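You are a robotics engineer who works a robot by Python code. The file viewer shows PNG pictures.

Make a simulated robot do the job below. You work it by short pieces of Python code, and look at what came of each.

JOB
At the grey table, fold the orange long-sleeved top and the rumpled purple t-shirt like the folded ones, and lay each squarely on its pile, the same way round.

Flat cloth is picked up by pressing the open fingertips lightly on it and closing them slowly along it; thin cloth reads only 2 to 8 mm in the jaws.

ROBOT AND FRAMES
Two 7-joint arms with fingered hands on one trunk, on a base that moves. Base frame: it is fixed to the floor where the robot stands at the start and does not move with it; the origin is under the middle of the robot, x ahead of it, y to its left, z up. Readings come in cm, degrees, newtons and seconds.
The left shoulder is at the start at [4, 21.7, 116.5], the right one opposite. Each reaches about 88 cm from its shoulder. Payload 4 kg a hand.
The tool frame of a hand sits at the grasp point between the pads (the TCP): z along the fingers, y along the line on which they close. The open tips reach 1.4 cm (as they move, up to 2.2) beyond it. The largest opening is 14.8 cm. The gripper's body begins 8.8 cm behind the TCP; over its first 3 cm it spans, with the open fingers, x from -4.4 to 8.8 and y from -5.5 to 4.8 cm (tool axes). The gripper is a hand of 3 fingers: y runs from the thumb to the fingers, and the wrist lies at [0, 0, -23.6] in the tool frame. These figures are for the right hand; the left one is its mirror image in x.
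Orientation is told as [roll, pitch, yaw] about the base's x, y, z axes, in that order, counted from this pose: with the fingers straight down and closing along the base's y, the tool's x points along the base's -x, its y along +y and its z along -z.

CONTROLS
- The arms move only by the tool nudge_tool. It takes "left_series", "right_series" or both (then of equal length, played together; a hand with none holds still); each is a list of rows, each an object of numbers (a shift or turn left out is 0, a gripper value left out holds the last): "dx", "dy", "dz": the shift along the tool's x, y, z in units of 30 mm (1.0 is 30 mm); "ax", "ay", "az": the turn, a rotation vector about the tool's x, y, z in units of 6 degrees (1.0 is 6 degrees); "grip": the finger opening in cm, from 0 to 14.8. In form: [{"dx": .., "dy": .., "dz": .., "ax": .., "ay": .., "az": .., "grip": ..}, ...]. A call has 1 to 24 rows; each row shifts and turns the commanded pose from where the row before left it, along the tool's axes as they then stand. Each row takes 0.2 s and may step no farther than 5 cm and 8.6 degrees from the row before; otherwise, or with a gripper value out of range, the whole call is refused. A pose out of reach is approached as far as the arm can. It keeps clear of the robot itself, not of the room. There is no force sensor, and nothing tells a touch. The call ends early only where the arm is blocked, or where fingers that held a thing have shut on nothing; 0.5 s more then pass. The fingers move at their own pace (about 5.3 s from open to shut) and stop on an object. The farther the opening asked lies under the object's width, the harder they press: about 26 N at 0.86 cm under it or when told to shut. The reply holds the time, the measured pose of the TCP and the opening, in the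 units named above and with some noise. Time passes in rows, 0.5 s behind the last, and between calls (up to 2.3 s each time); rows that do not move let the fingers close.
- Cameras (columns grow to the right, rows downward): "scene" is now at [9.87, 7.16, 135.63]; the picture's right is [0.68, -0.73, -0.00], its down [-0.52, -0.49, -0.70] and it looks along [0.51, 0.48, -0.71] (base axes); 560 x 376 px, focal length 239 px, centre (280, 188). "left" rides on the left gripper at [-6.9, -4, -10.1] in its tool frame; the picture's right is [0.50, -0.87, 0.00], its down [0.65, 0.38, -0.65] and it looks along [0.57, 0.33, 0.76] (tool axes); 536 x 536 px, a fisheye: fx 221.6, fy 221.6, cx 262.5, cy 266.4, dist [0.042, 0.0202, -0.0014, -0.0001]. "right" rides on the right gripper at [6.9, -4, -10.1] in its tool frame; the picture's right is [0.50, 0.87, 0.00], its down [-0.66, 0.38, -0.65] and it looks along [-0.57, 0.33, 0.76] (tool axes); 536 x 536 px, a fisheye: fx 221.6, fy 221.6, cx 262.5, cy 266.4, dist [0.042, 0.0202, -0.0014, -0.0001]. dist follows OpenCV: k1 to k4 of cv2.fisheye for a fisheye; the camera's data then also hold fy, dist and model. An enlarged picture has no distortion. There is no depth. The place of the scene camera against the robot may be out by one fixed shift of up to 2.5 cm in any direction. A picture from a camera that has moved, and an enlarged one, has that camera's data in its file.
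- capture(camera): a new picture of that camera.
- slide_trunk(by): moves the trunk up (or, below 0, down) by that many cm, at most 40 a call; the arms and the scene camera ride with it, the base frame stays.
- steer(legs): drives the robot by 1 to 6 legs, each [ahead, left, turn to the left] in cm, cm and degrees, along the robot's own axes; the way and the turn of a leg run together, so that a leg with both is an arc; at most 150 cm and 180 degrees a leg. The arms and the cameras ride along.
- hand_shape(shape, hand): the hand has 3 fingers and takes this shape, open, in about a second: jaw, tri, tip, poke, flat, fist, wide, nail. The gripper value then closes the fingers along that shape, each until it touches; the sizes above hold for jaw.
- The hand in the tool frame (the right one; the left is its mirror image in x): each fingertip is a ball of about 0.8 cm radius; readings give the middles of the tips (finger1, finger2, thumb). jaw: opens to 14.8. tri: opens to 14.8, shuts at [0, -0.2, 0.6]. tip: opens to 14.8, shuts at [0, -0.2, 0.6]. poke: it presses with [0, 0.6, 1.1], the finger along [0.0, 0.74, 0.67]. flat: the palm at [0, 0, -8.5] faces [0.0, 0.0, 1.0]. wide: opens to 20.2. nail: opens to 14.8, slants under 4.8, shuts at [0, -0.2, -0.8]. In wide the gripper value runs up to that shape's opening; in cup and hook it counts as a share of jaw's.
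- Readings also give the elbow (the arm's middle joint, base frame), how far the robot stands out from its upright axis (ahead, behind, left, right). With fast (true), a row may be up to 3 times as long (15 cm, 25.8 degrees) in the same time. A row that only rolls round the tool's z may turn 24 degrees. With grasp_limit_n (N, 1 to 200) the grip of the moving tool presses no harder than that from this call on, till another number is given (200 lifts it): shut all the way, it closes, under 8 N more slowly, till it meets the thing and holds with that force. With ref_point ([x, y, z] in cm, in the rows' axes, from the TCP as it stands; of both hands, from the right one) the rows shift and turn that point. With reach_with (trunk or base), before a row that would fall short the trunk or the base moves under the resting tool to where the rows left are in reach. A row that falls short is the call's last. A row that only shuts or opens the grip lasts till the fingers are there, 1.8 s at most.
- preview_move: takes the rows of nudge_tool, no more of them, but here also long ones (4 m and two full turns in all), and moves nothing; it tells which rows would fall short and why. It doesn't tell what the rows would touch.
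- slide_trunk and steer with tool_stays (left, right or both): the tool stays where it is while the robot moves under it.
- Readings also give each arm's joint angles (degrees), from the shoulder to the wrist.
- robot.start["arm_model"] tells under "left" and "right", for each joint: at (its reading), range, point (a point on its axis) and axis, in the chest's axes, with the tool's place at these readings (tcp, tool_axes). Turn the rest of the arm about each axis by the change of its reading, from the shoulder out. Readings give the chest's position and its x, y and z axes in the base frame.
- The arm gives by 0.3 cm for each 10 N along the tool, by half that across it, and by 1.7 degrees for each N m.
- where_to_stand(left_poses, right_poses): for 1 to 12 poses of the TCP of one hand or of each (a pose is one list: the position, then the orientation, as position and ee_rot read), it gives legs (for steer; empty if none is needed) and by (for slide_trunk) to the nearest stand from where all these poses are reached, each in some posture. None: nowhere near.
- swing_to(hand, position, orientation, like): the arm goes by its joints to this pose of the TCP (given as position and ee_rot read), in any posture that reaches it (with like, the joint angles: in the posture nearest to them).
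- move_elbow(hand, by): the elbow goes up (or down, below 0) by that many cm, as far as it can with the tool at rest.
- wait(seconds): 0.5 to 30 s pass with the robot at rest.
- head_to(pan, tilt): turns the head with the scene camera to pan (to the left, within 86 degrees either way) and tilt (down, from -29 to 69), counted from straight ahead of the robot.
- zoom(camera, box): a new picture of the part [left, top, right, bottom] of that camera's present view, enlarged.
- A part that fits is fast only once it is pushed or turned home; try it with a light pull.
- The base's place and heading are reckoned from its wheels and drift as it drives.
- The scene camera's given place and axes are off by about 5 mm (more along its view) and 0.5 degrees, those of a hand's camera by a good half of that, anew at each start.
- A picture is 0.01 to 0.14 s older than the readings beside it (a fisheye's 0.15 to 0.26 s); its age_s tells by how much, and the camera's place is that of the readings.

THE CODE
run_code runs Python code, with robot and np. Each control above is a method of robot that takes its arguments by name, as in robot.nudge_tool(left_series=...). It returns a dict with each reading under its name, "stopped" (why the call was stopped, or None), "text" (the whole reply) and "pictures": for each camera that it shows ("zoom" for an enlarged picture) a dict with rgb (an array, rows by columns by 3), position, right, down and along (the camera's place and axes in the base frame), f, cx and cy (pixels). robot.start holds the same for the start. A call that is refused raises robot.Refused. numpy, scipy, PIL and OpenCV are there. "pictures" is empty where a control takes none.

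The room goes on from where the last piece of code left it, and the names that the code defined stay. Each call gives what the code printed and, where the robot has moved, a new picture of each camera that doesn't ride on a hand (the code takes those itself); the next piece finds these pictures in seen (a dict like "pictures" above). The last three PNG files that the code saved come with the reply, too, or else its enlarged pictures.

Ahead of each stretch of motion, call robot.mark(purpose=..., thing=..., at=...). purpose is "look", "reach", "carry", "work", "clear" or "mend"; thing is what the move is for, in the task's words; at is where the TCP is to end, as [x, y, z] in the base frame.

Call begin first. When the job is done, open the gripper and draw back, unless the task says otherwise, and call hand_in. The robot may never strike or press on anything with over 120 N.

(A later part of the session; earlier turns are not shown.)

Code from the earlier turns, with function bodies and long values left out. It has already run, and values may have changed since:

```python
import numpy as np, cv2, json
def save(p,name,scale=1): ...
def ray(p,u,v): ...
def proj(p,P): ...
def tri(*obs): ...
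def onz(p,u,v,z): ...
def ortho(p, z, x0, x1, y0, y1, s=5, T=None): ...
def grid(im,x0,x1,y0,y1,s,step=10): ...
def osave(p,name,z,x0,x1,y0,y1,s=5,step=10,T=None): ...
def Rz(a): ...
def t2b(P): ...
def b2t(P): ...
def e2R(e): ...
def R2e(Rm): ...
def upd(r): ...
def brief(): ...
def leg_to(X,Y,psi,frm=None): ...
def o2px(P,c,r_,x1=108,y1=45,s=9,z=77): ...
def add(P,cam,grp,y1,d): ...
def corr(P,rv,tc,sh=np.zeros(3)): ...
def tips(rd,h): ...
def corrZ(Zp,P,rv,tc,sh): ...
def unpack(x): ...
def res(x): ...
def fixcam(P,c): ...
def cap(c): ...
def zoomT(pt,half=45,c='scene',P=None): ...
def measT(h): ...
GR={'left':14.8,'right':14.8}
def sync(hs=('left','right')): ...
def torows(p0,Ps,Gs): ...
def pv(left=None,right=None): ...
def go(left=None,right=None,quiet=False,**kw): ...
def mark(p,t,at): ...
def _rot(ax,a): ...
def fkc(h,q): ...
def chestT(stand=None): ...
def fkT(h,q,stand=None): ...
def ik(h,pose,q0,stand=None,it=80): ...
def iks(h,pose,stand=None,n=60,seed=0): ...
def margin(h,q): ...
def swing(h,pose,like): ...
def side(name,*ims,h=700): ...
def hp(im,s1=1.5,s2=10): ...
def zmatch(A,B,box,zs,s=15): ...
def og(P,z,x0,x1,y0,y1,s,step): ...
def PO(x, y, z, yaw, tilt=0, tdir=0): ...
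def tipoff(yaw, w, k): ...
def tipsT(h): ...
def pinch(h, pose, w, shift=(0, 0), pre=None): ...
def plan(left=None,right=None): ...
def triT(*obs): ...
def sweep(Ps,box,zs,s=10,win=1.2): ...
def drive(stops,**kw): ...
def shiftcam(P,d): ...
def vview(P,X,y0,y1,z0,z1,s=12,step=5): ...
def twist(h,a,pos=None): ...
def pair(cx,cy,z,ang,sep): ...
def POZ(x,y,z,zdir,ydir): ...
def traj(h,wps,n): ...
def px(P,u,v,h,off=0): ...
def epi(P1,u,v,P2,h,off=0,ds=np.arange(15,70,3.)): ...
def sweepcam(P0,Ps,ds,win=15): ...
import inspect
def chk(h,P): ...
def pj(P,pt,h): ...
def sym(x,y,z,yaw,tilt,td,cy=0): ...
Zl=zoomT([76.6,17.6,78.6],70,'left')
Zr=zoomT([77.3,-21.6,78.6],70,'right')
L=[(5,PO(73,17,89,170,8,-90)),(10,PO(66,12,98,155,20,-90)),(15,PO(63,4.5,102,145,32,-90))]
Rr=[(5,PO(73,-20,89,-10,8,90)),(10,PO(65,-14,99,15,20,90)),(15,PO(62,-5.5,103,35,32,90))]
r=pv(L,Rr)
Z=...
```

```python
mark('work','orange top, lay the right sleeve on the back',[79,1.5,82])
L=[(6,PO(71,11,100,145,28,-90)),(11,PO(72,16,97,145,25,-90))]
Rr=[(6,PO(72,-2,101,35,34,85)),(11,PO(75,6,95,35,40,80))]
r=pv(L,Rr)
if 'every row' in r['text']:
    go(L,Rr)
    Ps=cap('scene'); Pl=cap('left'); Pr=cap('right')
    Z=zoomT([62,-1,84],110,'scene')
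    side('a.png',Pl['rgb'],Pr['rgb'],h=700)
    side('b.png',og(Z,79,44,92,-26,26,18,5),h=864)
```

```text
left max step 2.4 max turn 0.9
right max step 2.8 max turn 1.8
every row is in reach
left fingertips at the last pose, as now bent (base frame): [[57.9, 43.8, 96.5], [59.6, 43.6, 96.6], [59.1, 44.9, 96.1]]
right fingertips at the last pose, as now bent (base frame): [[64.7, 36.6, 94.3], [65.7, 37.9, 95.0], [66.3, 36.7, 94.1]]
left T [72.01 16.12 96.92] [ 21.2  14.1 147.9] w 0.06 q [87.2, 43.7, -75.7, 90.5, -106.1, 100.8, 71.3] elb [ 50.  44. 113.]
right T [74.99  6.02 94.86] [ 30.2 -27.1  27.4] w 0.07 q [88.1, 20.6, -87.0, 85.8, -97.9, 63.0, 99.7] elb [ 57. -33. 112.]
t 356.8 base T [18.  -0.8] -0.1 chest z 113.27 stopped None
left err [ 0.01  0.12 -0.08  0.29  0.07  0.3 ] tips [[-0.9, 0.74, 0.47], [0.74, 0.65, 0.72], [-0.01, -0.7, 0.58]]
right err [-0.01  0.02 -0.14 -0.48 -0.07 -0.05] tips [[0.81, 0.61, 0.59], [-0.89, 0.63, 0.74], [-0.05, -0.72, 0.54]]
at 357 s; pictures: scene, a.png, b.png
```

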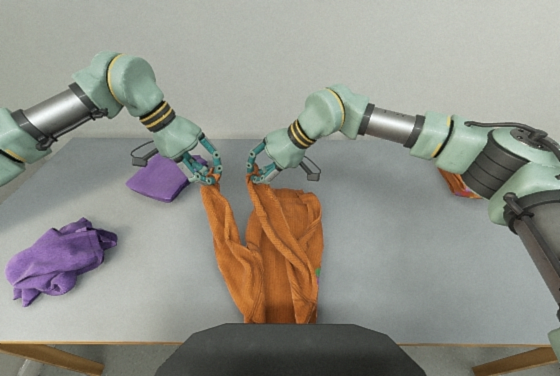

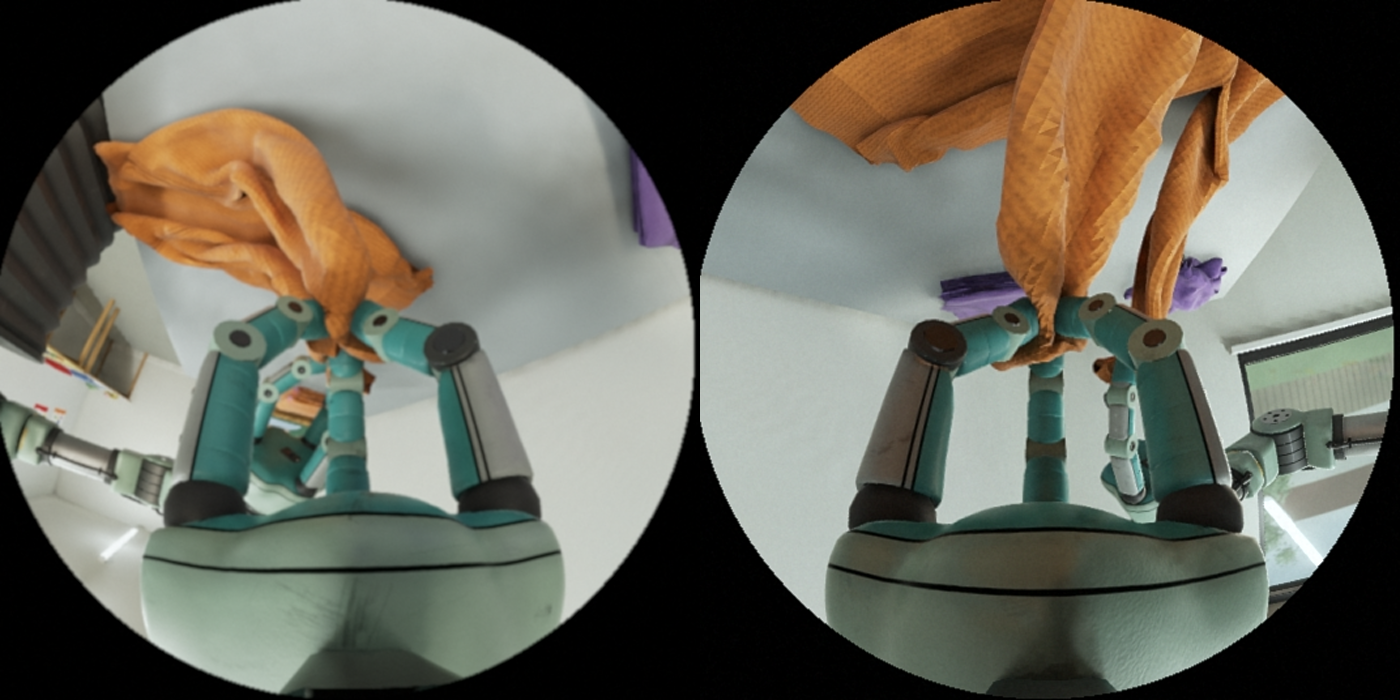

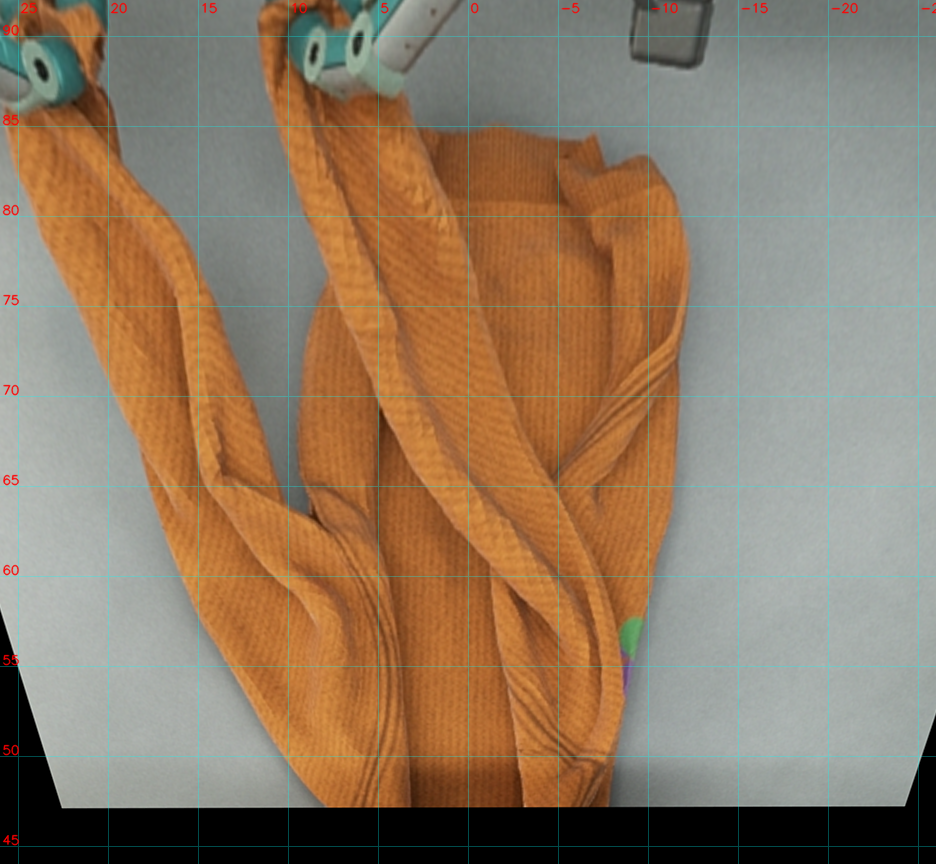

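```python
Rr=[(4,PO(78,3,87,35,36,80)),(7,PO(79,0,82,35,30,85)),(8,PO(79,0,82,35,30,85),4.0),(14,PO(79,-0.3,82.8,35,30,85),4.0),(19,PO(77,-6,91,35,28,85),4.0)]
r=pv(None,Rr)
if 'every row' in r['text']:
    go(None,Rr,quiet=True)
    Z=zoomT([64,-1,80],110,'scene')
    side('c.png',og(Z,79,44,92,-26,26,14,5),h=672)
    mark('work','orange top, lay the left sleeve on the back',[79,-4,82.5])
    Rr=[(7,PO(68,-22,95,60,22,85),4.0),(14,PO(62,-28,95,80,20,85),4.0)]
    L=[(5,PO(71,8,101,145,30,-88)),(10,PO(72,-1,101,145,36,-85)),(14,PO(75,-8,95,145,42,-80))]
    r=pv(L,Rr)
    if 'every row' in r['text']:
        go(L,Rr)
        Ps=cap('scene'); Pl=cap('left'); Pr=cap('right')
        Z=zoomT([62,-1,84],110,'scene')
        side('a.png',Pl['rgb'],Pr['rgb'],h=700)
        side('b.png',og(Z,79,44,92,-26,26,18,5),h=864)
```

```text
right max step 3.0 max turn 2.9
every row is in reach
right fingertips at the last pose, as now bent (base frame): [[71.6, 26.3, 90.3], [72.5, 27.7, 90.8], [73.1, 26.4, 90.1]]
left max step 3.2 max turn 2.3
right max step 3.6 max turn 4.9
every row is in reach
left fingertips at the last pose, as now bent (base frame): [[70.8, 23.1, 94.5], [72.4, 23.0, 95.1], [72.0, 24.2, 94.2]]
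right fingertips at the last pose, as now bent (base frame): [[67.0, -2.1, 93.7], [65.9, 2.4, 95.3], [70.6, 1.1, 94.3]]
left T [75.09 -7.89 94.9 ] [ 32.6  28.2 153.5] w 0.06 q [76.0, 19.7, -68.1, 86.2, -113.7, 77.3, 94.2] elb [ 57.  30. 106.]
right T [ 61.91 -27.97  94.97] [  1.9 -19.6  79.4] w 4.1 q [103.7, 64.5, -100.2, 113.3, -97.7, 88.0, 30.9] elb [ 40. -54. 117.]
t 365.4 base T [18.  -0.8] -0.1 chest z 113.38 stopped None
left err [ 0.09  0.11 -0.1   0.12 -0.04  0.12] tips [[-0.9, 0.74, 0.47], [0.74, 0.65, 0.72], [-0.01, -0.7, 0.58]]
right err [-0.09  0.03 -0.03  0.08  0.32 -0.28] tips [[2.42, 1.37, 0.49], [-2.51, 1.43, 0.53], [0.08, -2.76, 0.65]]
at 365 s; pictures: scene, c.png, a.png, b.png
```

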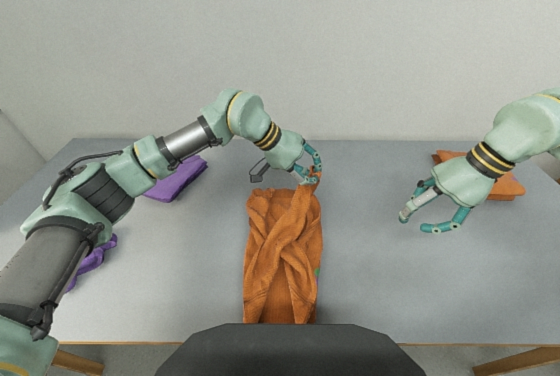

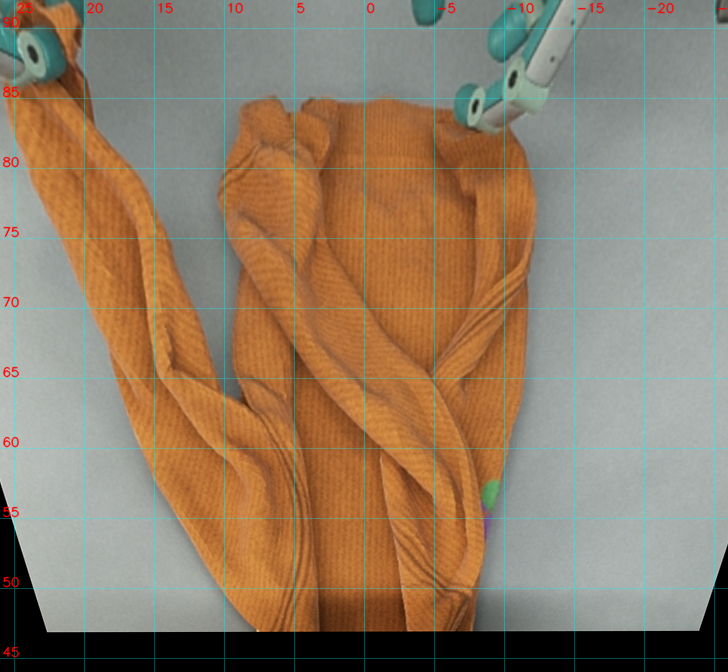

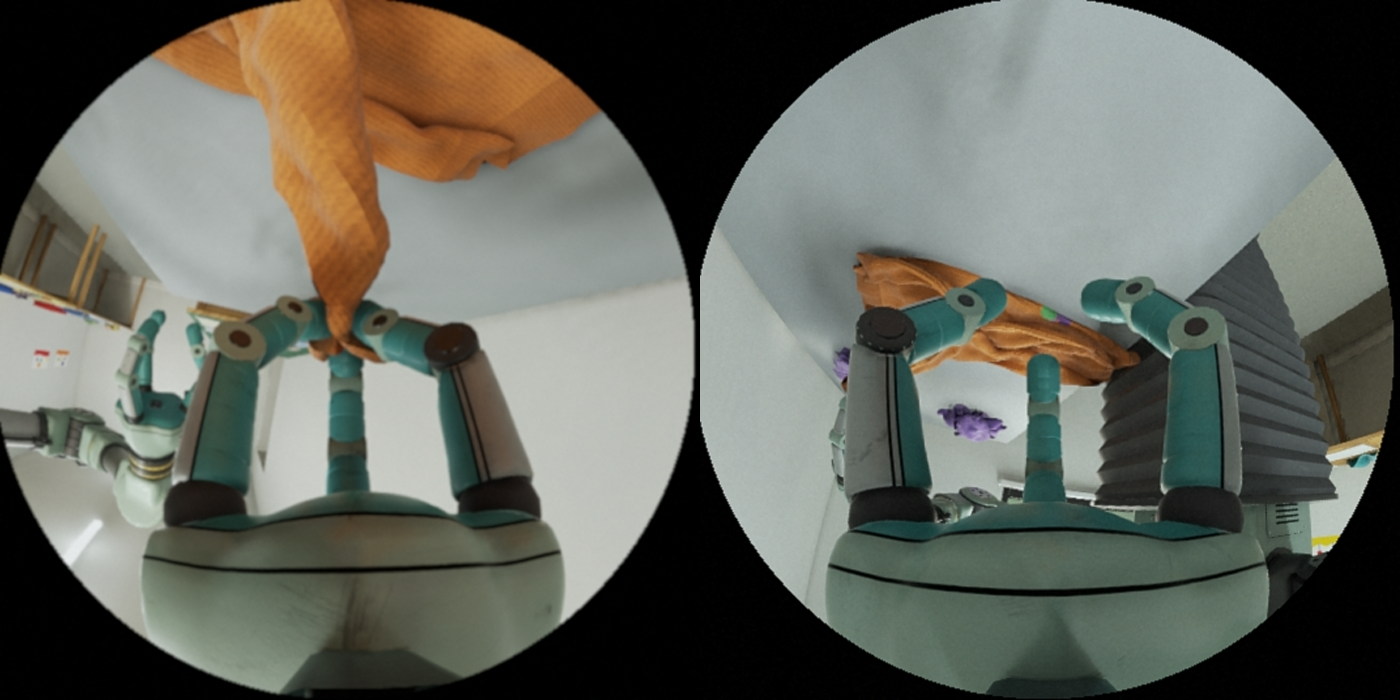

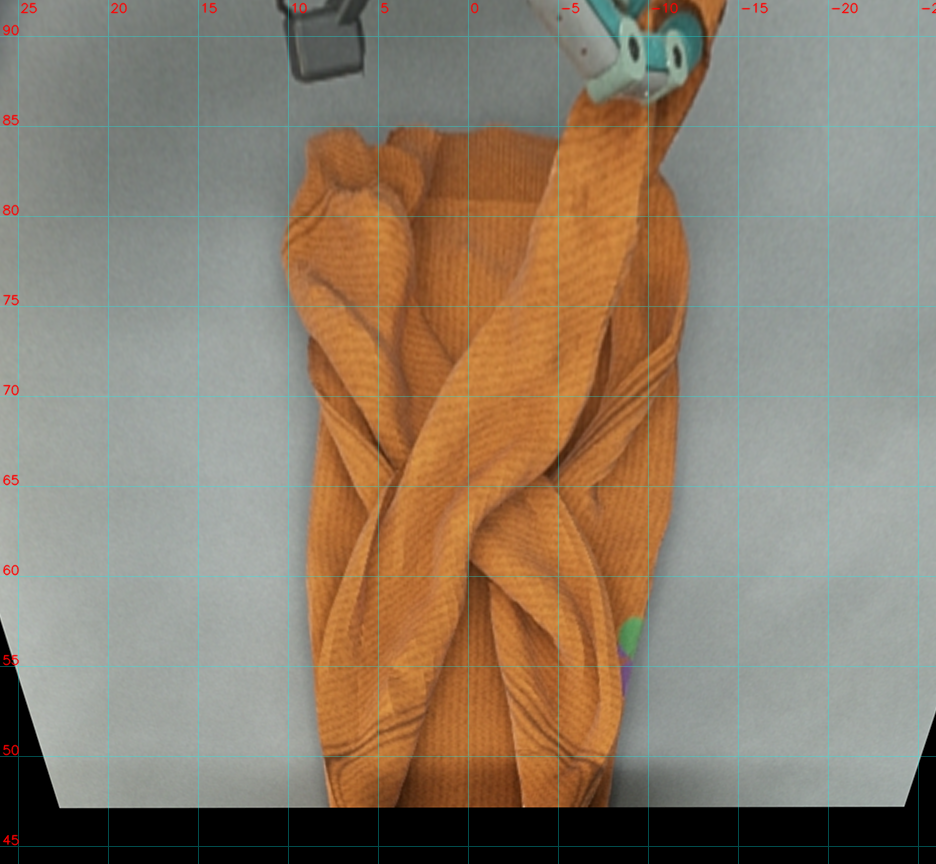

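```python
L=[(4,PO(77,-3,91,145,32,-75)),(7,PO(78.8,-2.5,86,145,24,-70)),(10,PO(79.3,-2.5,82.2,145,20,-65)),(11,PO(79.3,-2.5,82.2,145,20,-65),3.6),(16,PO(79.3,-2.4,82.8,145,20,-65),3.6),(22,PO(78.5,4,89,160,8,-65),4.5)]
r=pv(L,None)
if 'every row' in r['text']:
    go(L,None)
    Ps=cap('scene'); Pl=cap('left'); Pr=cap('right')
    Z=zoomT([64,-1,80],110,'scene'); Zl=zoomT([77,3,79],110,'left')
    side('a.png',og(Zl,79.5,66,88,-14,16,32,2),h=704)
    side('b.png',og(Z,79,44,92,-26,26,18,5),h=864)
```

```text
left max step 2.2 max turn 4.6
every row is in reach
left fingertips at the last pose, as now bent (base frame): [[69.0, 35.5, 88.4], [70.7, 35.7, 88.4], [69.8, 36.9, 88.3]]
left T [78.51  4.06 88.99] [  5.9   5.4 160.4] w 4.43 q [88.3, 16.3, -88.3, 70.2, -120.8, 99.3, 93.4] elb [ 58.  28. 112.]
right T [ 61.93 -27.95  94.92] [  1.9 -19.6  79.5] w 4.1 q [103.7, 64.5, -100.2, 113.3, -97.7, 87.9, 30.9] elb [ 40. -54. 117.]
t 370.2 base T [18.  -0.8] -0.1 chest z 113.38 stopped None
left err [ 0.01  0.06 -0.01  0.22 -0.25  0.12] tips [[-2.61, 1.48, 0.6], [2.61, 1.46, 0.61], [-0.03, -2.94, 0.58]]
at 370 s; pictures: scene, a.png, b.png
```

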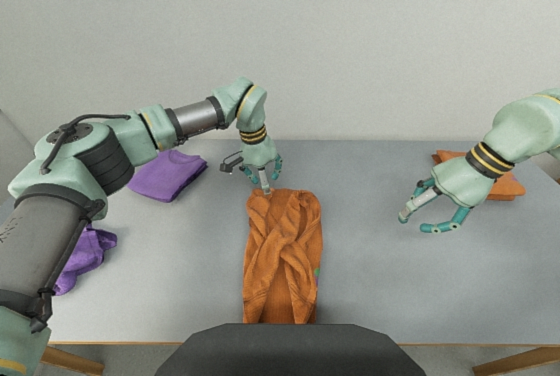

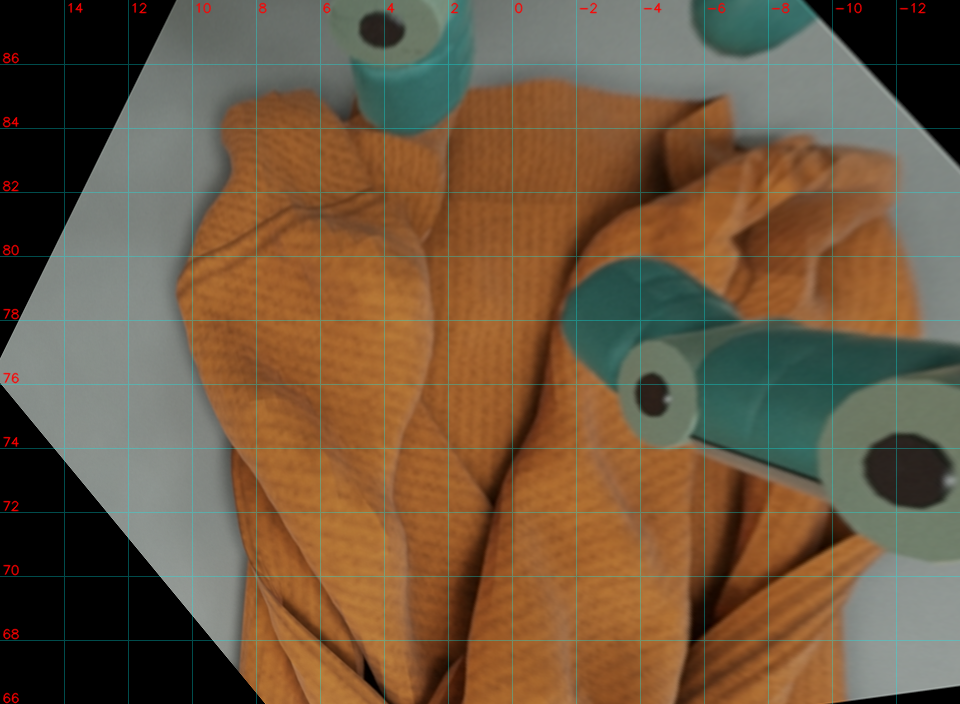

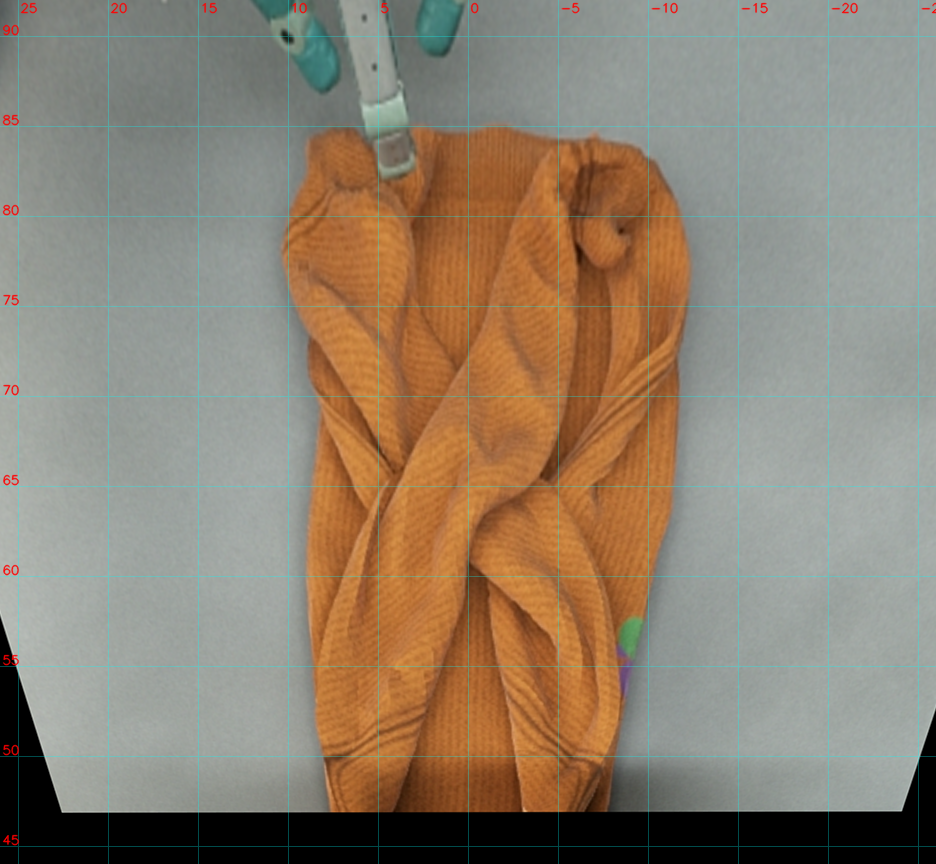

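```python
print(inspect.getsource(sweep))
res=sweep([Zl,Z],(72,86,-2,12),np.arange(78,83.1,0.25))
print(type(res), [np.shape(a) for a in res] if isinstance(res,tuple) else np.shape(res))
Zl2=zoomT([79,7,79.5],50,'left')
side('a.png',Zl2['rgb'],zoomT([79,7,79.5],30,'scene')['rgb'],h=700)
```

```text
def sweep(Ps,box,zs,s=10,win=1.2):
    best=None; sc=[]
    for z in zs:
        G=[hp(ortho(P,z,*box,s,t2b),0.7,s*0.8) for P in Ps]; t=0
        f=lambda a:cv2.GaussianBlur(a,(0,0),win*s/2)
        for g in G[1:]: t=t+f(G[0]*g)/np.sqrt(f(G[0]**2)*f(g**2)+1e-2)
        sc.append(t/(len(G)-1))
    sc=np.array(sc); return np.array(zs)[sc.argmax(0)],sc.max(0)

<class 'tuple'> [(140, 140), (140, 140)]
at 370 s; pictures: a.png
```

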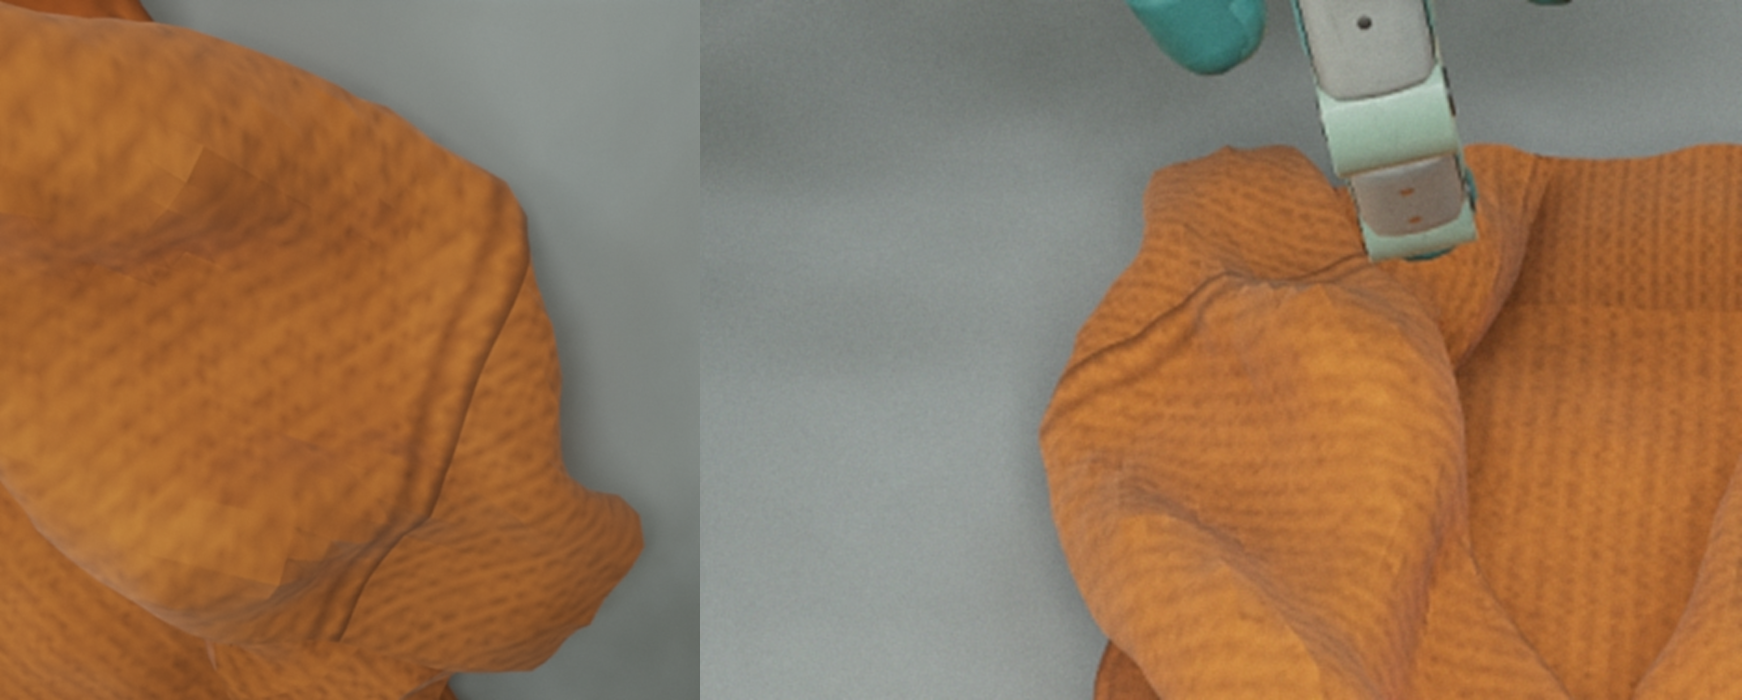

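```python
Zs=zoomT([79,7,79.5],30,'scene')
print(triT(px(Zl2,430,517,700),px(Zs,525,275,700)))
print(triT(px(Zl2,526,240,700),px(Zs,362,388,700)))
print(triT(px(Zl2,342,638,700),px(Zs,665,257,700)))
H,S=res
np.set_printoptions(linewidth=200)
print(H[5::10,5::10].round(1))
```

```text
(array([81.4,  7.1, 79.4]), [0.27, 0.27])
(array([80.3, 10.2, 77.4]), [0.06, 0.06])
(array([82. ,  4.6, 79.4]), [0.28, 0.28])
[[78.  78.  78.  78.  78.  78.8 79.  78.5 78.2 78.5 78.8 78.8 79.2 79. ]
 [78.2 78.5 78.  78.  78.2 78.  82.  82.2 78.  79.2 79.  78.8 82.5 82.2]
 [79.  79.2 78.  78.8 79.2 78.2 82.5 82.8 78.2 79.2 79.2 79.  78.8 82.8]
 [79.8 80.  78.  78.  79.  78.8 78.8 78.5 78.5 79.2 79.2 79.  82.8 82. ]
 [78.2 78.  78.2 78.8 79.5 79.2 79.  78.5 79.  79.2 79.2 83.  82.8 82.2]
 [78.  78.  78.2 78.5 79.8 79.5 79.  78.5 78.  79.2 79.2 79.2 81.2 82.8]
 [78.  78.  78.  83.  80.  79.  79.  79.  78.  80.  79.5 79.2 79.  79. ]
 [79.2 79.  78.  78.  78.  79.  81.2 80.2 80.8 80.5 80.  79.2 79.  78.8]
 [79.8 80.  78.2 78.2 78.  78.  81.5 81.  80.8 80.5 80.  79.  79.  79. ]
 [80.5 81.2 80.  79.2 78.5 78.  82.2 80.5 80.5 80.  80.  79.  79.  79. ]
 [81.2 82.2 83.  79.5 78.5 78.5 79.  80.5 80.2 80.  79.8 79.2 79.  79.2]
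 [82.  83.  83.  78.  79.  79.5 80.5 80.2 80.  80.  79.8 79.  79.  79. ]
 [78.  78.  78.  78.  80.5 79.8 78.5 78.  80.2 83.  83.  79.  78.8 79. ]
 [78.  78.5 78.8 78.  78.  80.5 78.8 78.5 80.2 83.  82.8 83.  79.  79. ]]
at 370 s; pictures: 728_zoom.png
```

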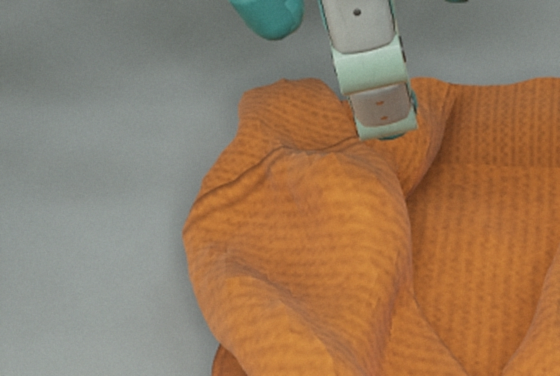

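```python
def bytip(tip,pt,yaw,tilt=0,td=0):
    P=np.array(PO(0,0,0,yaw,tilt,td),float); P[:3]=np.array(pt)-e2R(P[3:])@np.array(tip); return list(P)
th=[0,-2.95,0.58]
mark('work','orange top, tuck the cuff in',bytip(th,(80,7.6,79.6),175,27,-90)[:3])
L=[(5,bytip(th,(80,12.5,82),175,27,-90)),(8,bytip(th,(80,12,79.2),175,27,-90)),(12,bytip(th,(80,9,79.25),175,27,-90)),(15,bytip(th,(80,7.2,80.0),175,27,-90)),(19,bytip(th,(79,8.5,86),175,27,-90))]
r=pv(L,None)
if 'every row' in r['text']:
    go(L,None)
    Z=zoomT([64,-1,80],110,'scene'); Zl=zoomT([77,3,79],110,'left')
    side('a.png',og(Zl,79.5,66,88,-14,16,32,2),h=704)
    side('b.png',og(Z,79,44,92,-26,26,18,5),h=864)
```

```text
left max step 2.3 max turn 7.6
every row is in reach
left fingertips at the last pose, as now bent (base frame): [[67.2, 35.9, 87.8], [72.0, 37.7, 88.0], [68.3, 40.6, 85.9]]
left T [78.73  6.28 87.82] [ 26.9   2.2 175.7] w 4.44 q [78.1, 25.2, -74.3, 69.6, -111.6, 92.8, 98.5] elb [ 56.  34. 107.]
right T [ 61.94 -27.95  94.93] [  1.9 -19.6  79.5] w 4.1 q [103.9, 64.5, -100.2, 113.2, -97.6, 88.2, 30.8] elb [ 40. -54. 117.]
t 374.6 base T [18.  -0.8] -0.1 chest z 113.2 stopped None
left err [-0.01  0.13 -0.03 -0.01 -0.07  0.16] tips [[-2.61, 1.48, 0.6], [2.61, 1.46, 0.61], [-0.04, -3.07, 0.6]]
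at 375 s; pictures: scene, a.png, b.png
```

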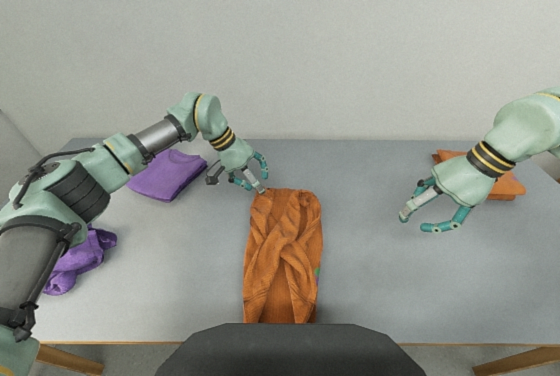

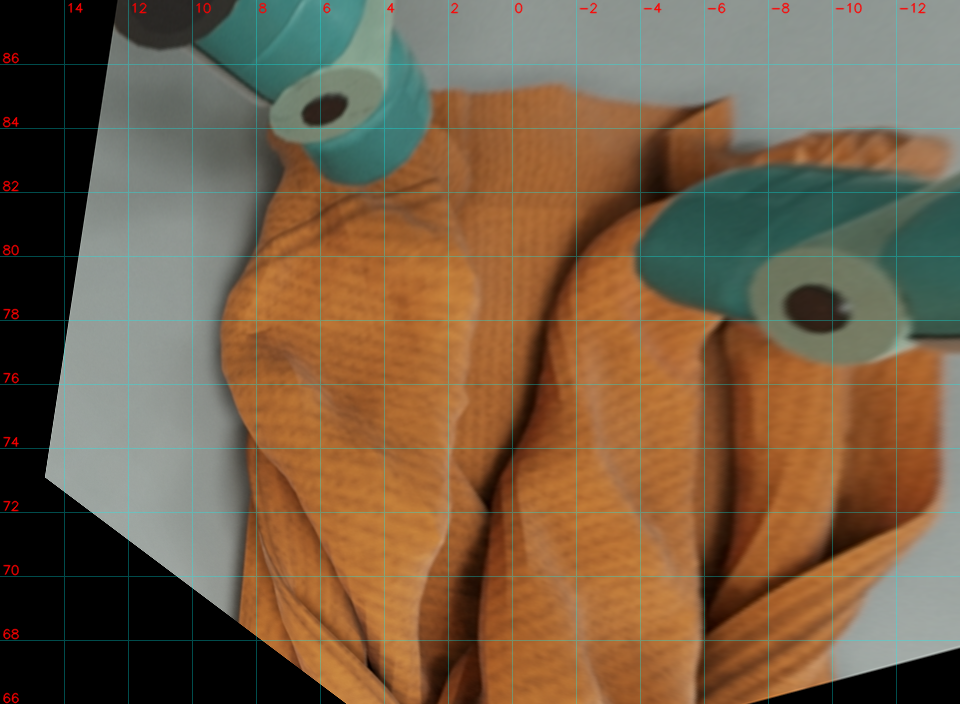

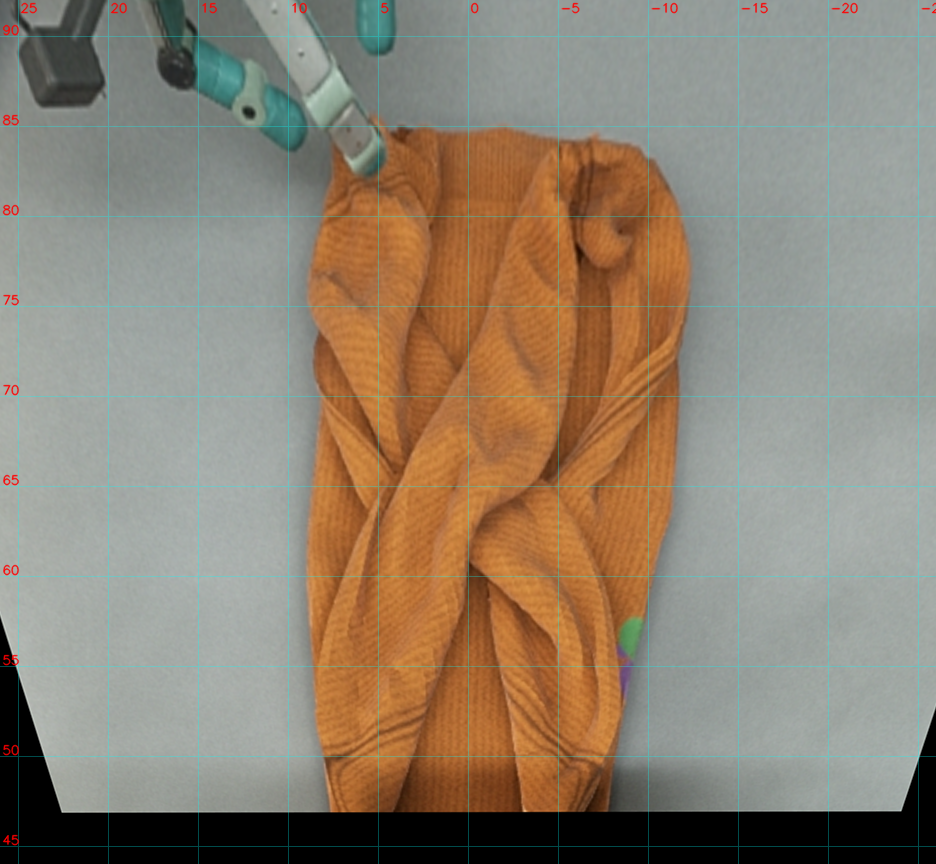

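```python
mark('reach','orange top shoulders',[47,8,89])
drive([(10,-0.8,0)]); sync()
L=[(14,PO(47.5,9,89,75,10,-90),4.0)]
Rr=[(14,PO(47.5,-9.5,89,105,10,90),4.0)]
r=pv(L,Rr)
if 'every row' in r['text']:
    go(L,Rr)
    Ps=cap('scene'); Pl=cap('left'); Pr=cap('right')
    Z=zoomT([48,0,79],70,'scene'); Zl=zoomT([45,4,79],100,'left'); Zr=zoomT([45,-4,79],100,'right')
    side('a.png',og(Zl,79.3,36,58,-8,16,32,2),og(Zr,79.3,36,58,-16,8,32,2),h=704)
    side('b.png',Z['rgb'],h=800)
```

```text
left T [70.77  6.42 87.74] [ 26.9   2.1 175.8] w 4.44 q [78.1, 25.2, -74.3, 69.6, -111.6, 92.8, 98.5] elb [ 48.  34. 107.]
right T [ 54.09 -27.79  94.87] [  1.7 -19.7  79.7] w 4.1 q [103.8, 64.6, -100.1, 113.5, -97.7, 87.9, 30.9] elb [ 32. -54. 117.]
t 376.5 base T [ 9.8 -1.1] 0.0 chest z 113.2 stopped None
left max step 1.8 max turn 8.1
right max step 1.5 max turn 2.0
every row is in reach
left fingertips at the last pose, as now bent (base frame): [[37.6, 30.0, 87.9], [38.4, 25.0, 88.8], [42.5, 28.3, 88.6]]
right fingertips at the last pose, as now bent (base frame): [[47.5, 8.4, 88.0], [44.4, 12.1, 88.8], [49.2, 12.9, 88.5]]
left T [47.45  8.96 89.  ] [-2.6  9.9 75. ] w 4.12 q [88.9, 38.4, -90.3, 129.5, -120.4, 95.3, 47.5] elb [ 44.  41. 113.]
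right T [47.47 -9.54 88.99] [ -2.4  -9.5 104.9] w 4.1 q [98.3, 34.8, -101.9, 128.6, -113.9, 83.5, 54.6] elb [ 46. -41. 117.]
t 381.7 base T [ 9.8 -1.1] 0.0 chest z 113.13 stopped None
left err [-0.05 -0.04  0.    0.01  0.24  0.22] tips [[-2.37, 1.37, 0.54], [2.47, 1.39, 0.55], [0.02, -2.89, 0.58]]
right err [-0.03 -0.04 -0.01  0.21  0.16 -0.32] tips [[2.42, 1.37, 0.49], [-2.51, 1.43, 0.53], [0.08, -2.76, 0.65]]
at 382 s; pictures: scene, a.png, b.png
```

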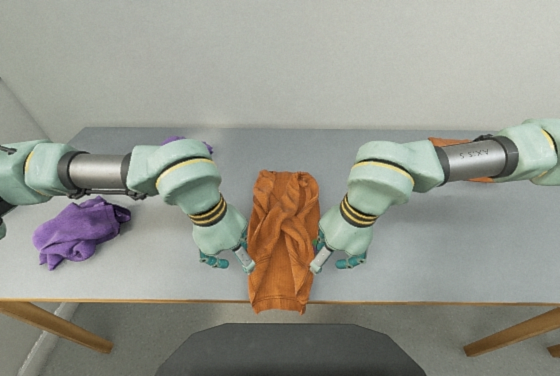

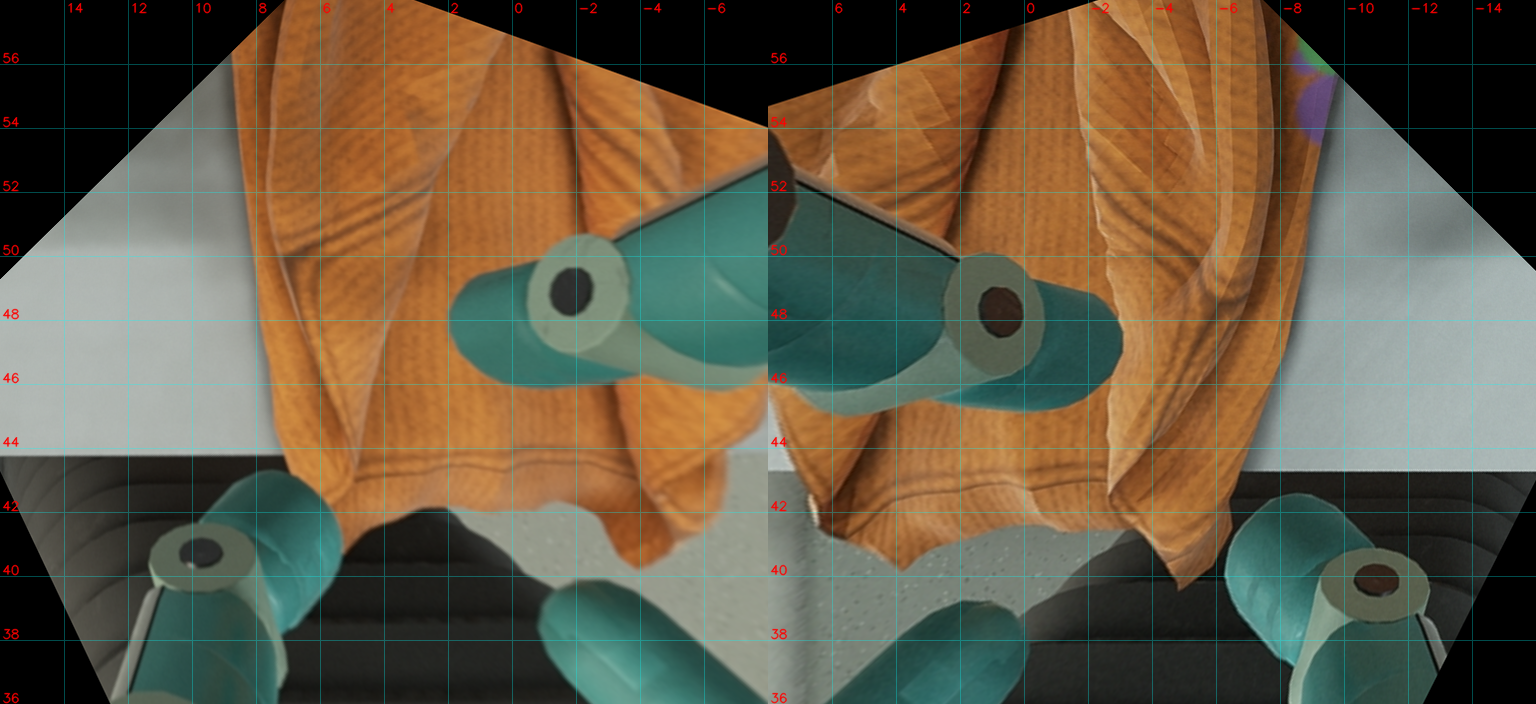

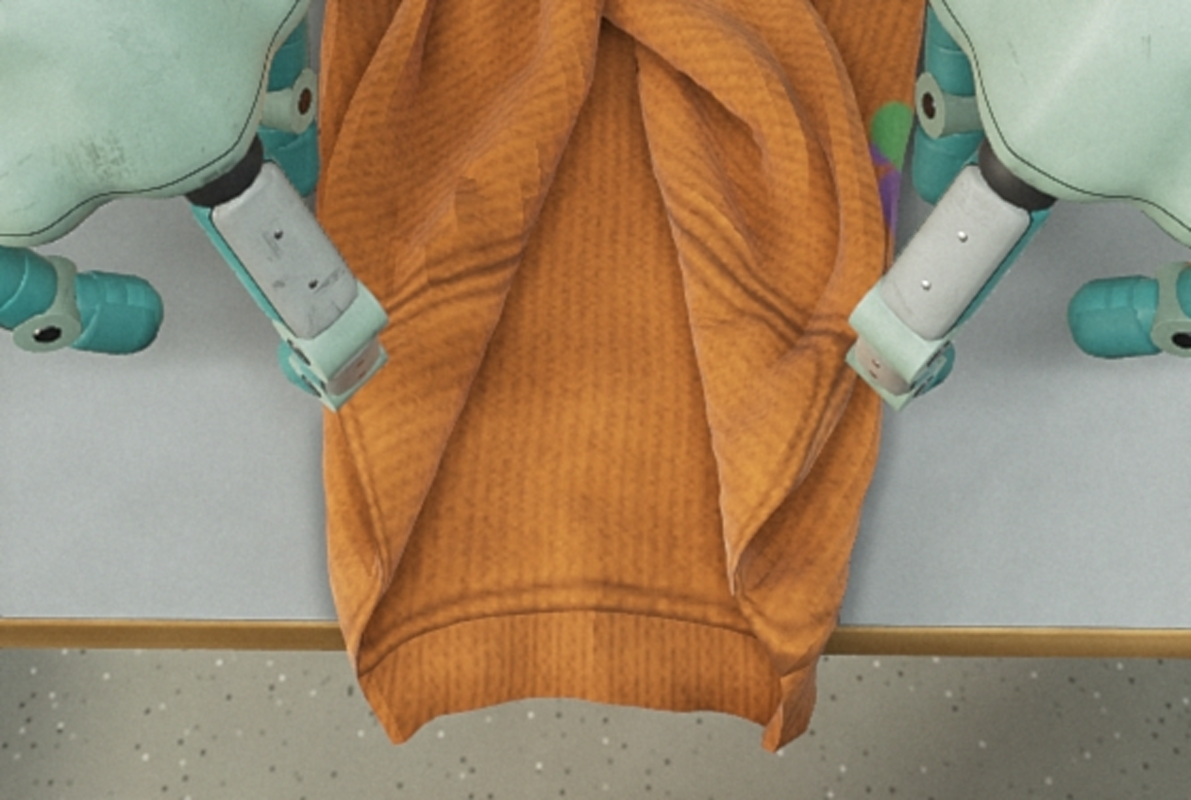

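```python
L=[(9,PO(45.6,8.3,83.5,0,4,-90),8.3),(13,PO(45.6,8.3,79.9,0,4,-90),8.3)]
Rr=[(9,PO(46,-7.5,83.5,180,4,90),9.6),(13,PO(46,-7.5,79.9,180,4,90),9.6)]
r=pv(L,Rr)
print(r.keys())
```

```text
left max step 0.8 max turn 7.8
right max step 0.8 max turn 7.8
every row is in reach
left fingertips at the last pose, as now bent (base frame): [[39.6, 28.6, 79.2], [35.2, 26.6, 79.2], [39.2, 23.7, 79.5]]
right fingertips at the last pose, as now bent (base frame): [[47.7, 11.9, 79.3], [43.3, 9.9, 79.2], [43.8, 14.8, 79.5]]
dict_keys(['stopped', 'text', 'every row is in reach', 'left fingertips at the last pose, as now bent (base frame)', 'right fingertips at the last pose, as now bent (base frame)', 'pictures'])
at 382 s; pictures: scene
```

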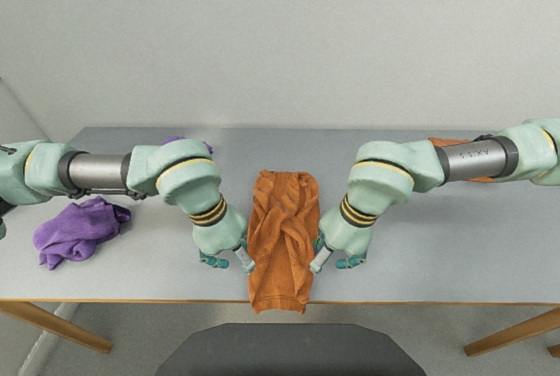

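```python
mark('reach','orange top shoulders',[45.6,8.3,80])
L=[(5,PO(46.5,10.5,87,33,7,-90),8.3),(10,PO(45.6,9.6,83.3,0,5,-90),8.3),(12,PO(45.6,9.6,83.3,0,5,-90),8.3)]
Rr=[(5,PO(46.7,-10.5,87,147,7,90),9.4),(10,PO(46,-9,83.3,180,5,90),9.4),(12,PO(46,-9,83.3,180,5,90),9.4)]
go(L,Rr)
Ps=cap('scene'); Pl=cap('left'); Pr=cap('right')
Z=zoomT([47,0,85],90,'scene')
side('a.png',Pl['rgb'],Pr['rgb'],h=700)
side('b.png',Z['rgb'],h=800)
print(tipsT('left'),tipsT('right'))
```

```text
left T [45.51  9.57 83.3 ] [-5.1  0.1 -0.3] w 8.22 q [92.7, 34.2, -106.9, 131.4, -124.3, 85.4, -17.0] elb [ 46.  39. 114.]
right T [45.93 -9.02 83.28] [  -4.8   -0.1 -179.9] w 9.25 q [100.7, 26.6, -116.4, 128.9, -117.9, 73.7, -8.8] elb [ 48. -37. 118.]
t 385.2 base T [ 9.8 -1.1] 0.0 chest z 112.98 stopped None
left err [-0.09 -0.03  0.   -0.1   0.1  -0.3 ] tips [[-4.23, 2.52, 0.55], [4.17, 2.52, 0.58], [-0.03, -4.91, 0.55]]
right err [  -0.07   -0.02   -0.02    0.2    -0.1  -359.9 ] tips [[4.76, 2.74, 0.6], [-4.73, 2.7, 0.6], [0.04, -5.44, 0.67]]
[[49.7 12.  82.5]
 [41.3 12.1 82.5]
 [45.5  4.6 83.2]] [[ 50.7 -11.7  82.4]
 [ 41.2 -11.7  82.5]
 [ 46.   -3.5  83.1]]
at 385 s; pictures: scene, a.png, b.png
```

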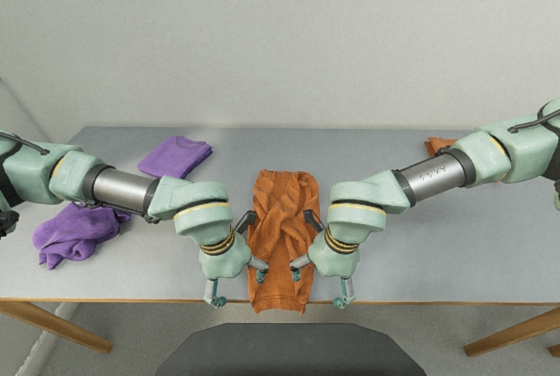

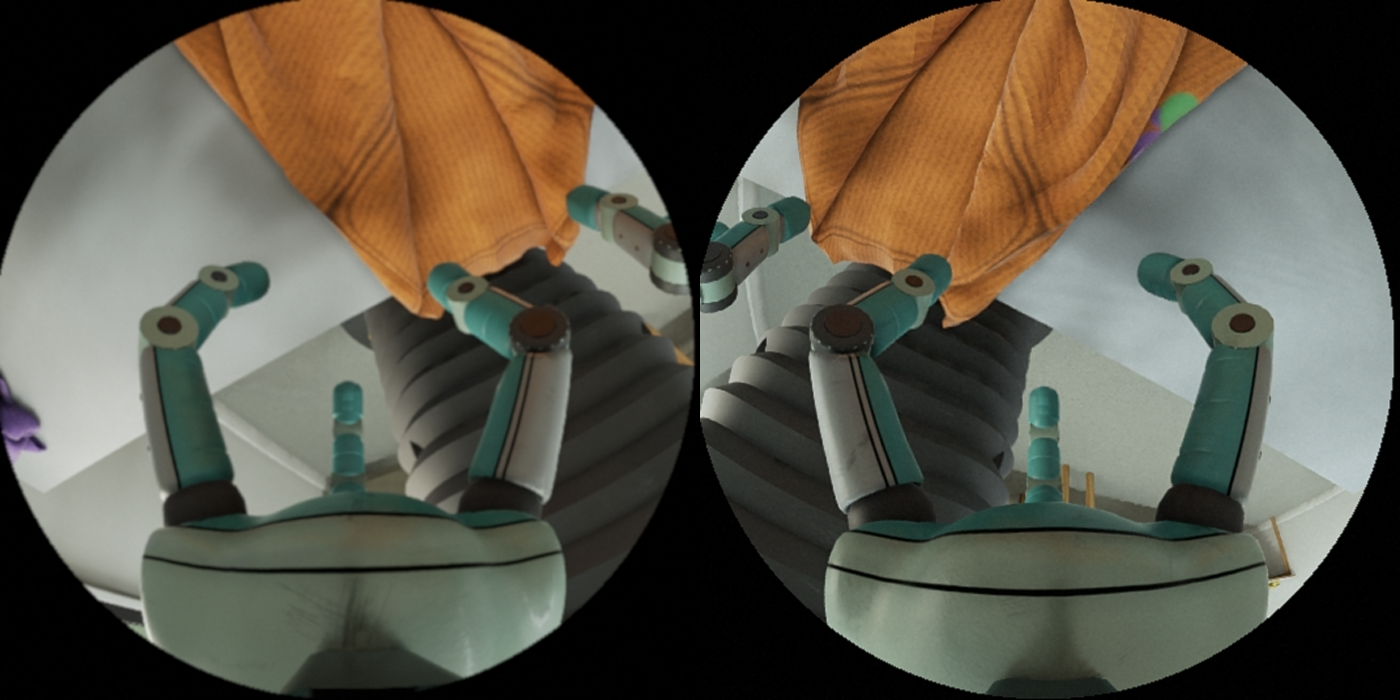

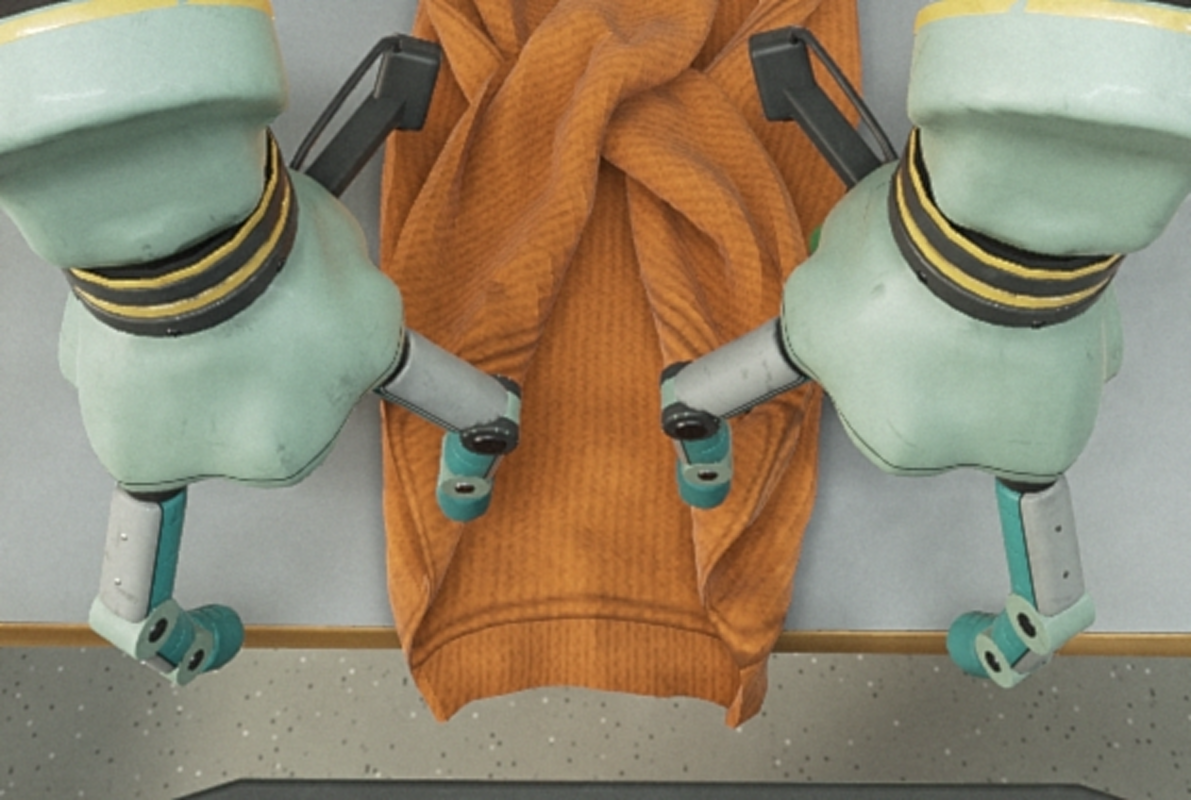

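```python
mark('work','orange top, widen the shoulder folds',[45.6,9.6,80])
L=[(3,PO(45.6,8.4,82,0,5,-90),8.3),(6,PO(45.6,8.4,79.95,0,5,-90),8.3)]
Rr=[(3,PO(46,-7.2,82,180,5,90),9.4),(6,PO(46,-7.2,79.95,180,5,90),9.4)]
go(L,Rr,quiet=True)
Z0=zoomT([47,0,79],50,'scene')
L=[(1,PO(45.6,8.4,79.95,0,5,-90),3.6),(9,PO(45.6,9.6,79.95,0,5,-90),3.6),(11,PO(45.6,9.6,79.95,0,5,-90),3.6)]
Rr=[(1,PO(46,-7.2,79.95,180,5,90),3.6),(10,PO(45.8,-9.3,79.95,180,5,90),3.6),(11,PO(45.8,-9.3,79.95,180,5,90),3.6)]
go(L,Rr)
Z=zoomT([47,0,79],50,'scene'); Zl=zoomT([46,8,79],80,'left'); Zr=zoomT([46,-8,79],80,'right')
side('a.png',Zl['rgb'],Zr['rgb'],h=700)
side('b.png',Z0['rgb'],Z['rgb'],h=560)
print(tipsT('left'),tipsT('right'))
```

```text
left T [45.55  9.57 79.88] [-5.2  0.1 -0.2] w 3.64 q [89.1, 33.4, -110.4, 129.5, -128.7, 82.3, -15.4] elb [ 46.  38. 112.]
right T [45.77 -9.38 79.93] [  -4.8   -0.1 -179.9] w 3.6 q [96.3, 26.4, -119.0, 127.7, -123.4, 72.1, -7.0] elb [ 48. -37. 116.]
t 390.5 base T [ 9.8 -1.1] 0.0 chest z 113.19 stopped None
left err [-0.05 -0.03 -0.07 -0.2   0.1  -0.2 ] tips [[-2.21, 1.32, 0.66], [2.2, 1.23, 0.59], [-0.01, -2.61, 0.56]]
right err [  -0.03   -0.08   -0.02    0.2    -0.1  -359.9 ] tips [[2.14, 1.3, 0.63], [-2.27, 1.29, 0.63], [0.04, -2.64, 0.59]]
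[[47.8 10.8 79.1]
 [43.4 10.8 79.2]
 [45.6  6.9 79.6]] [[ 47.9 -10.6  79.2]
 [ 43.5 -10.6  79.2]
 [ 45.8  -6.7  79.6]]
at 391 s; pictures: scene, a.png, b.png
```

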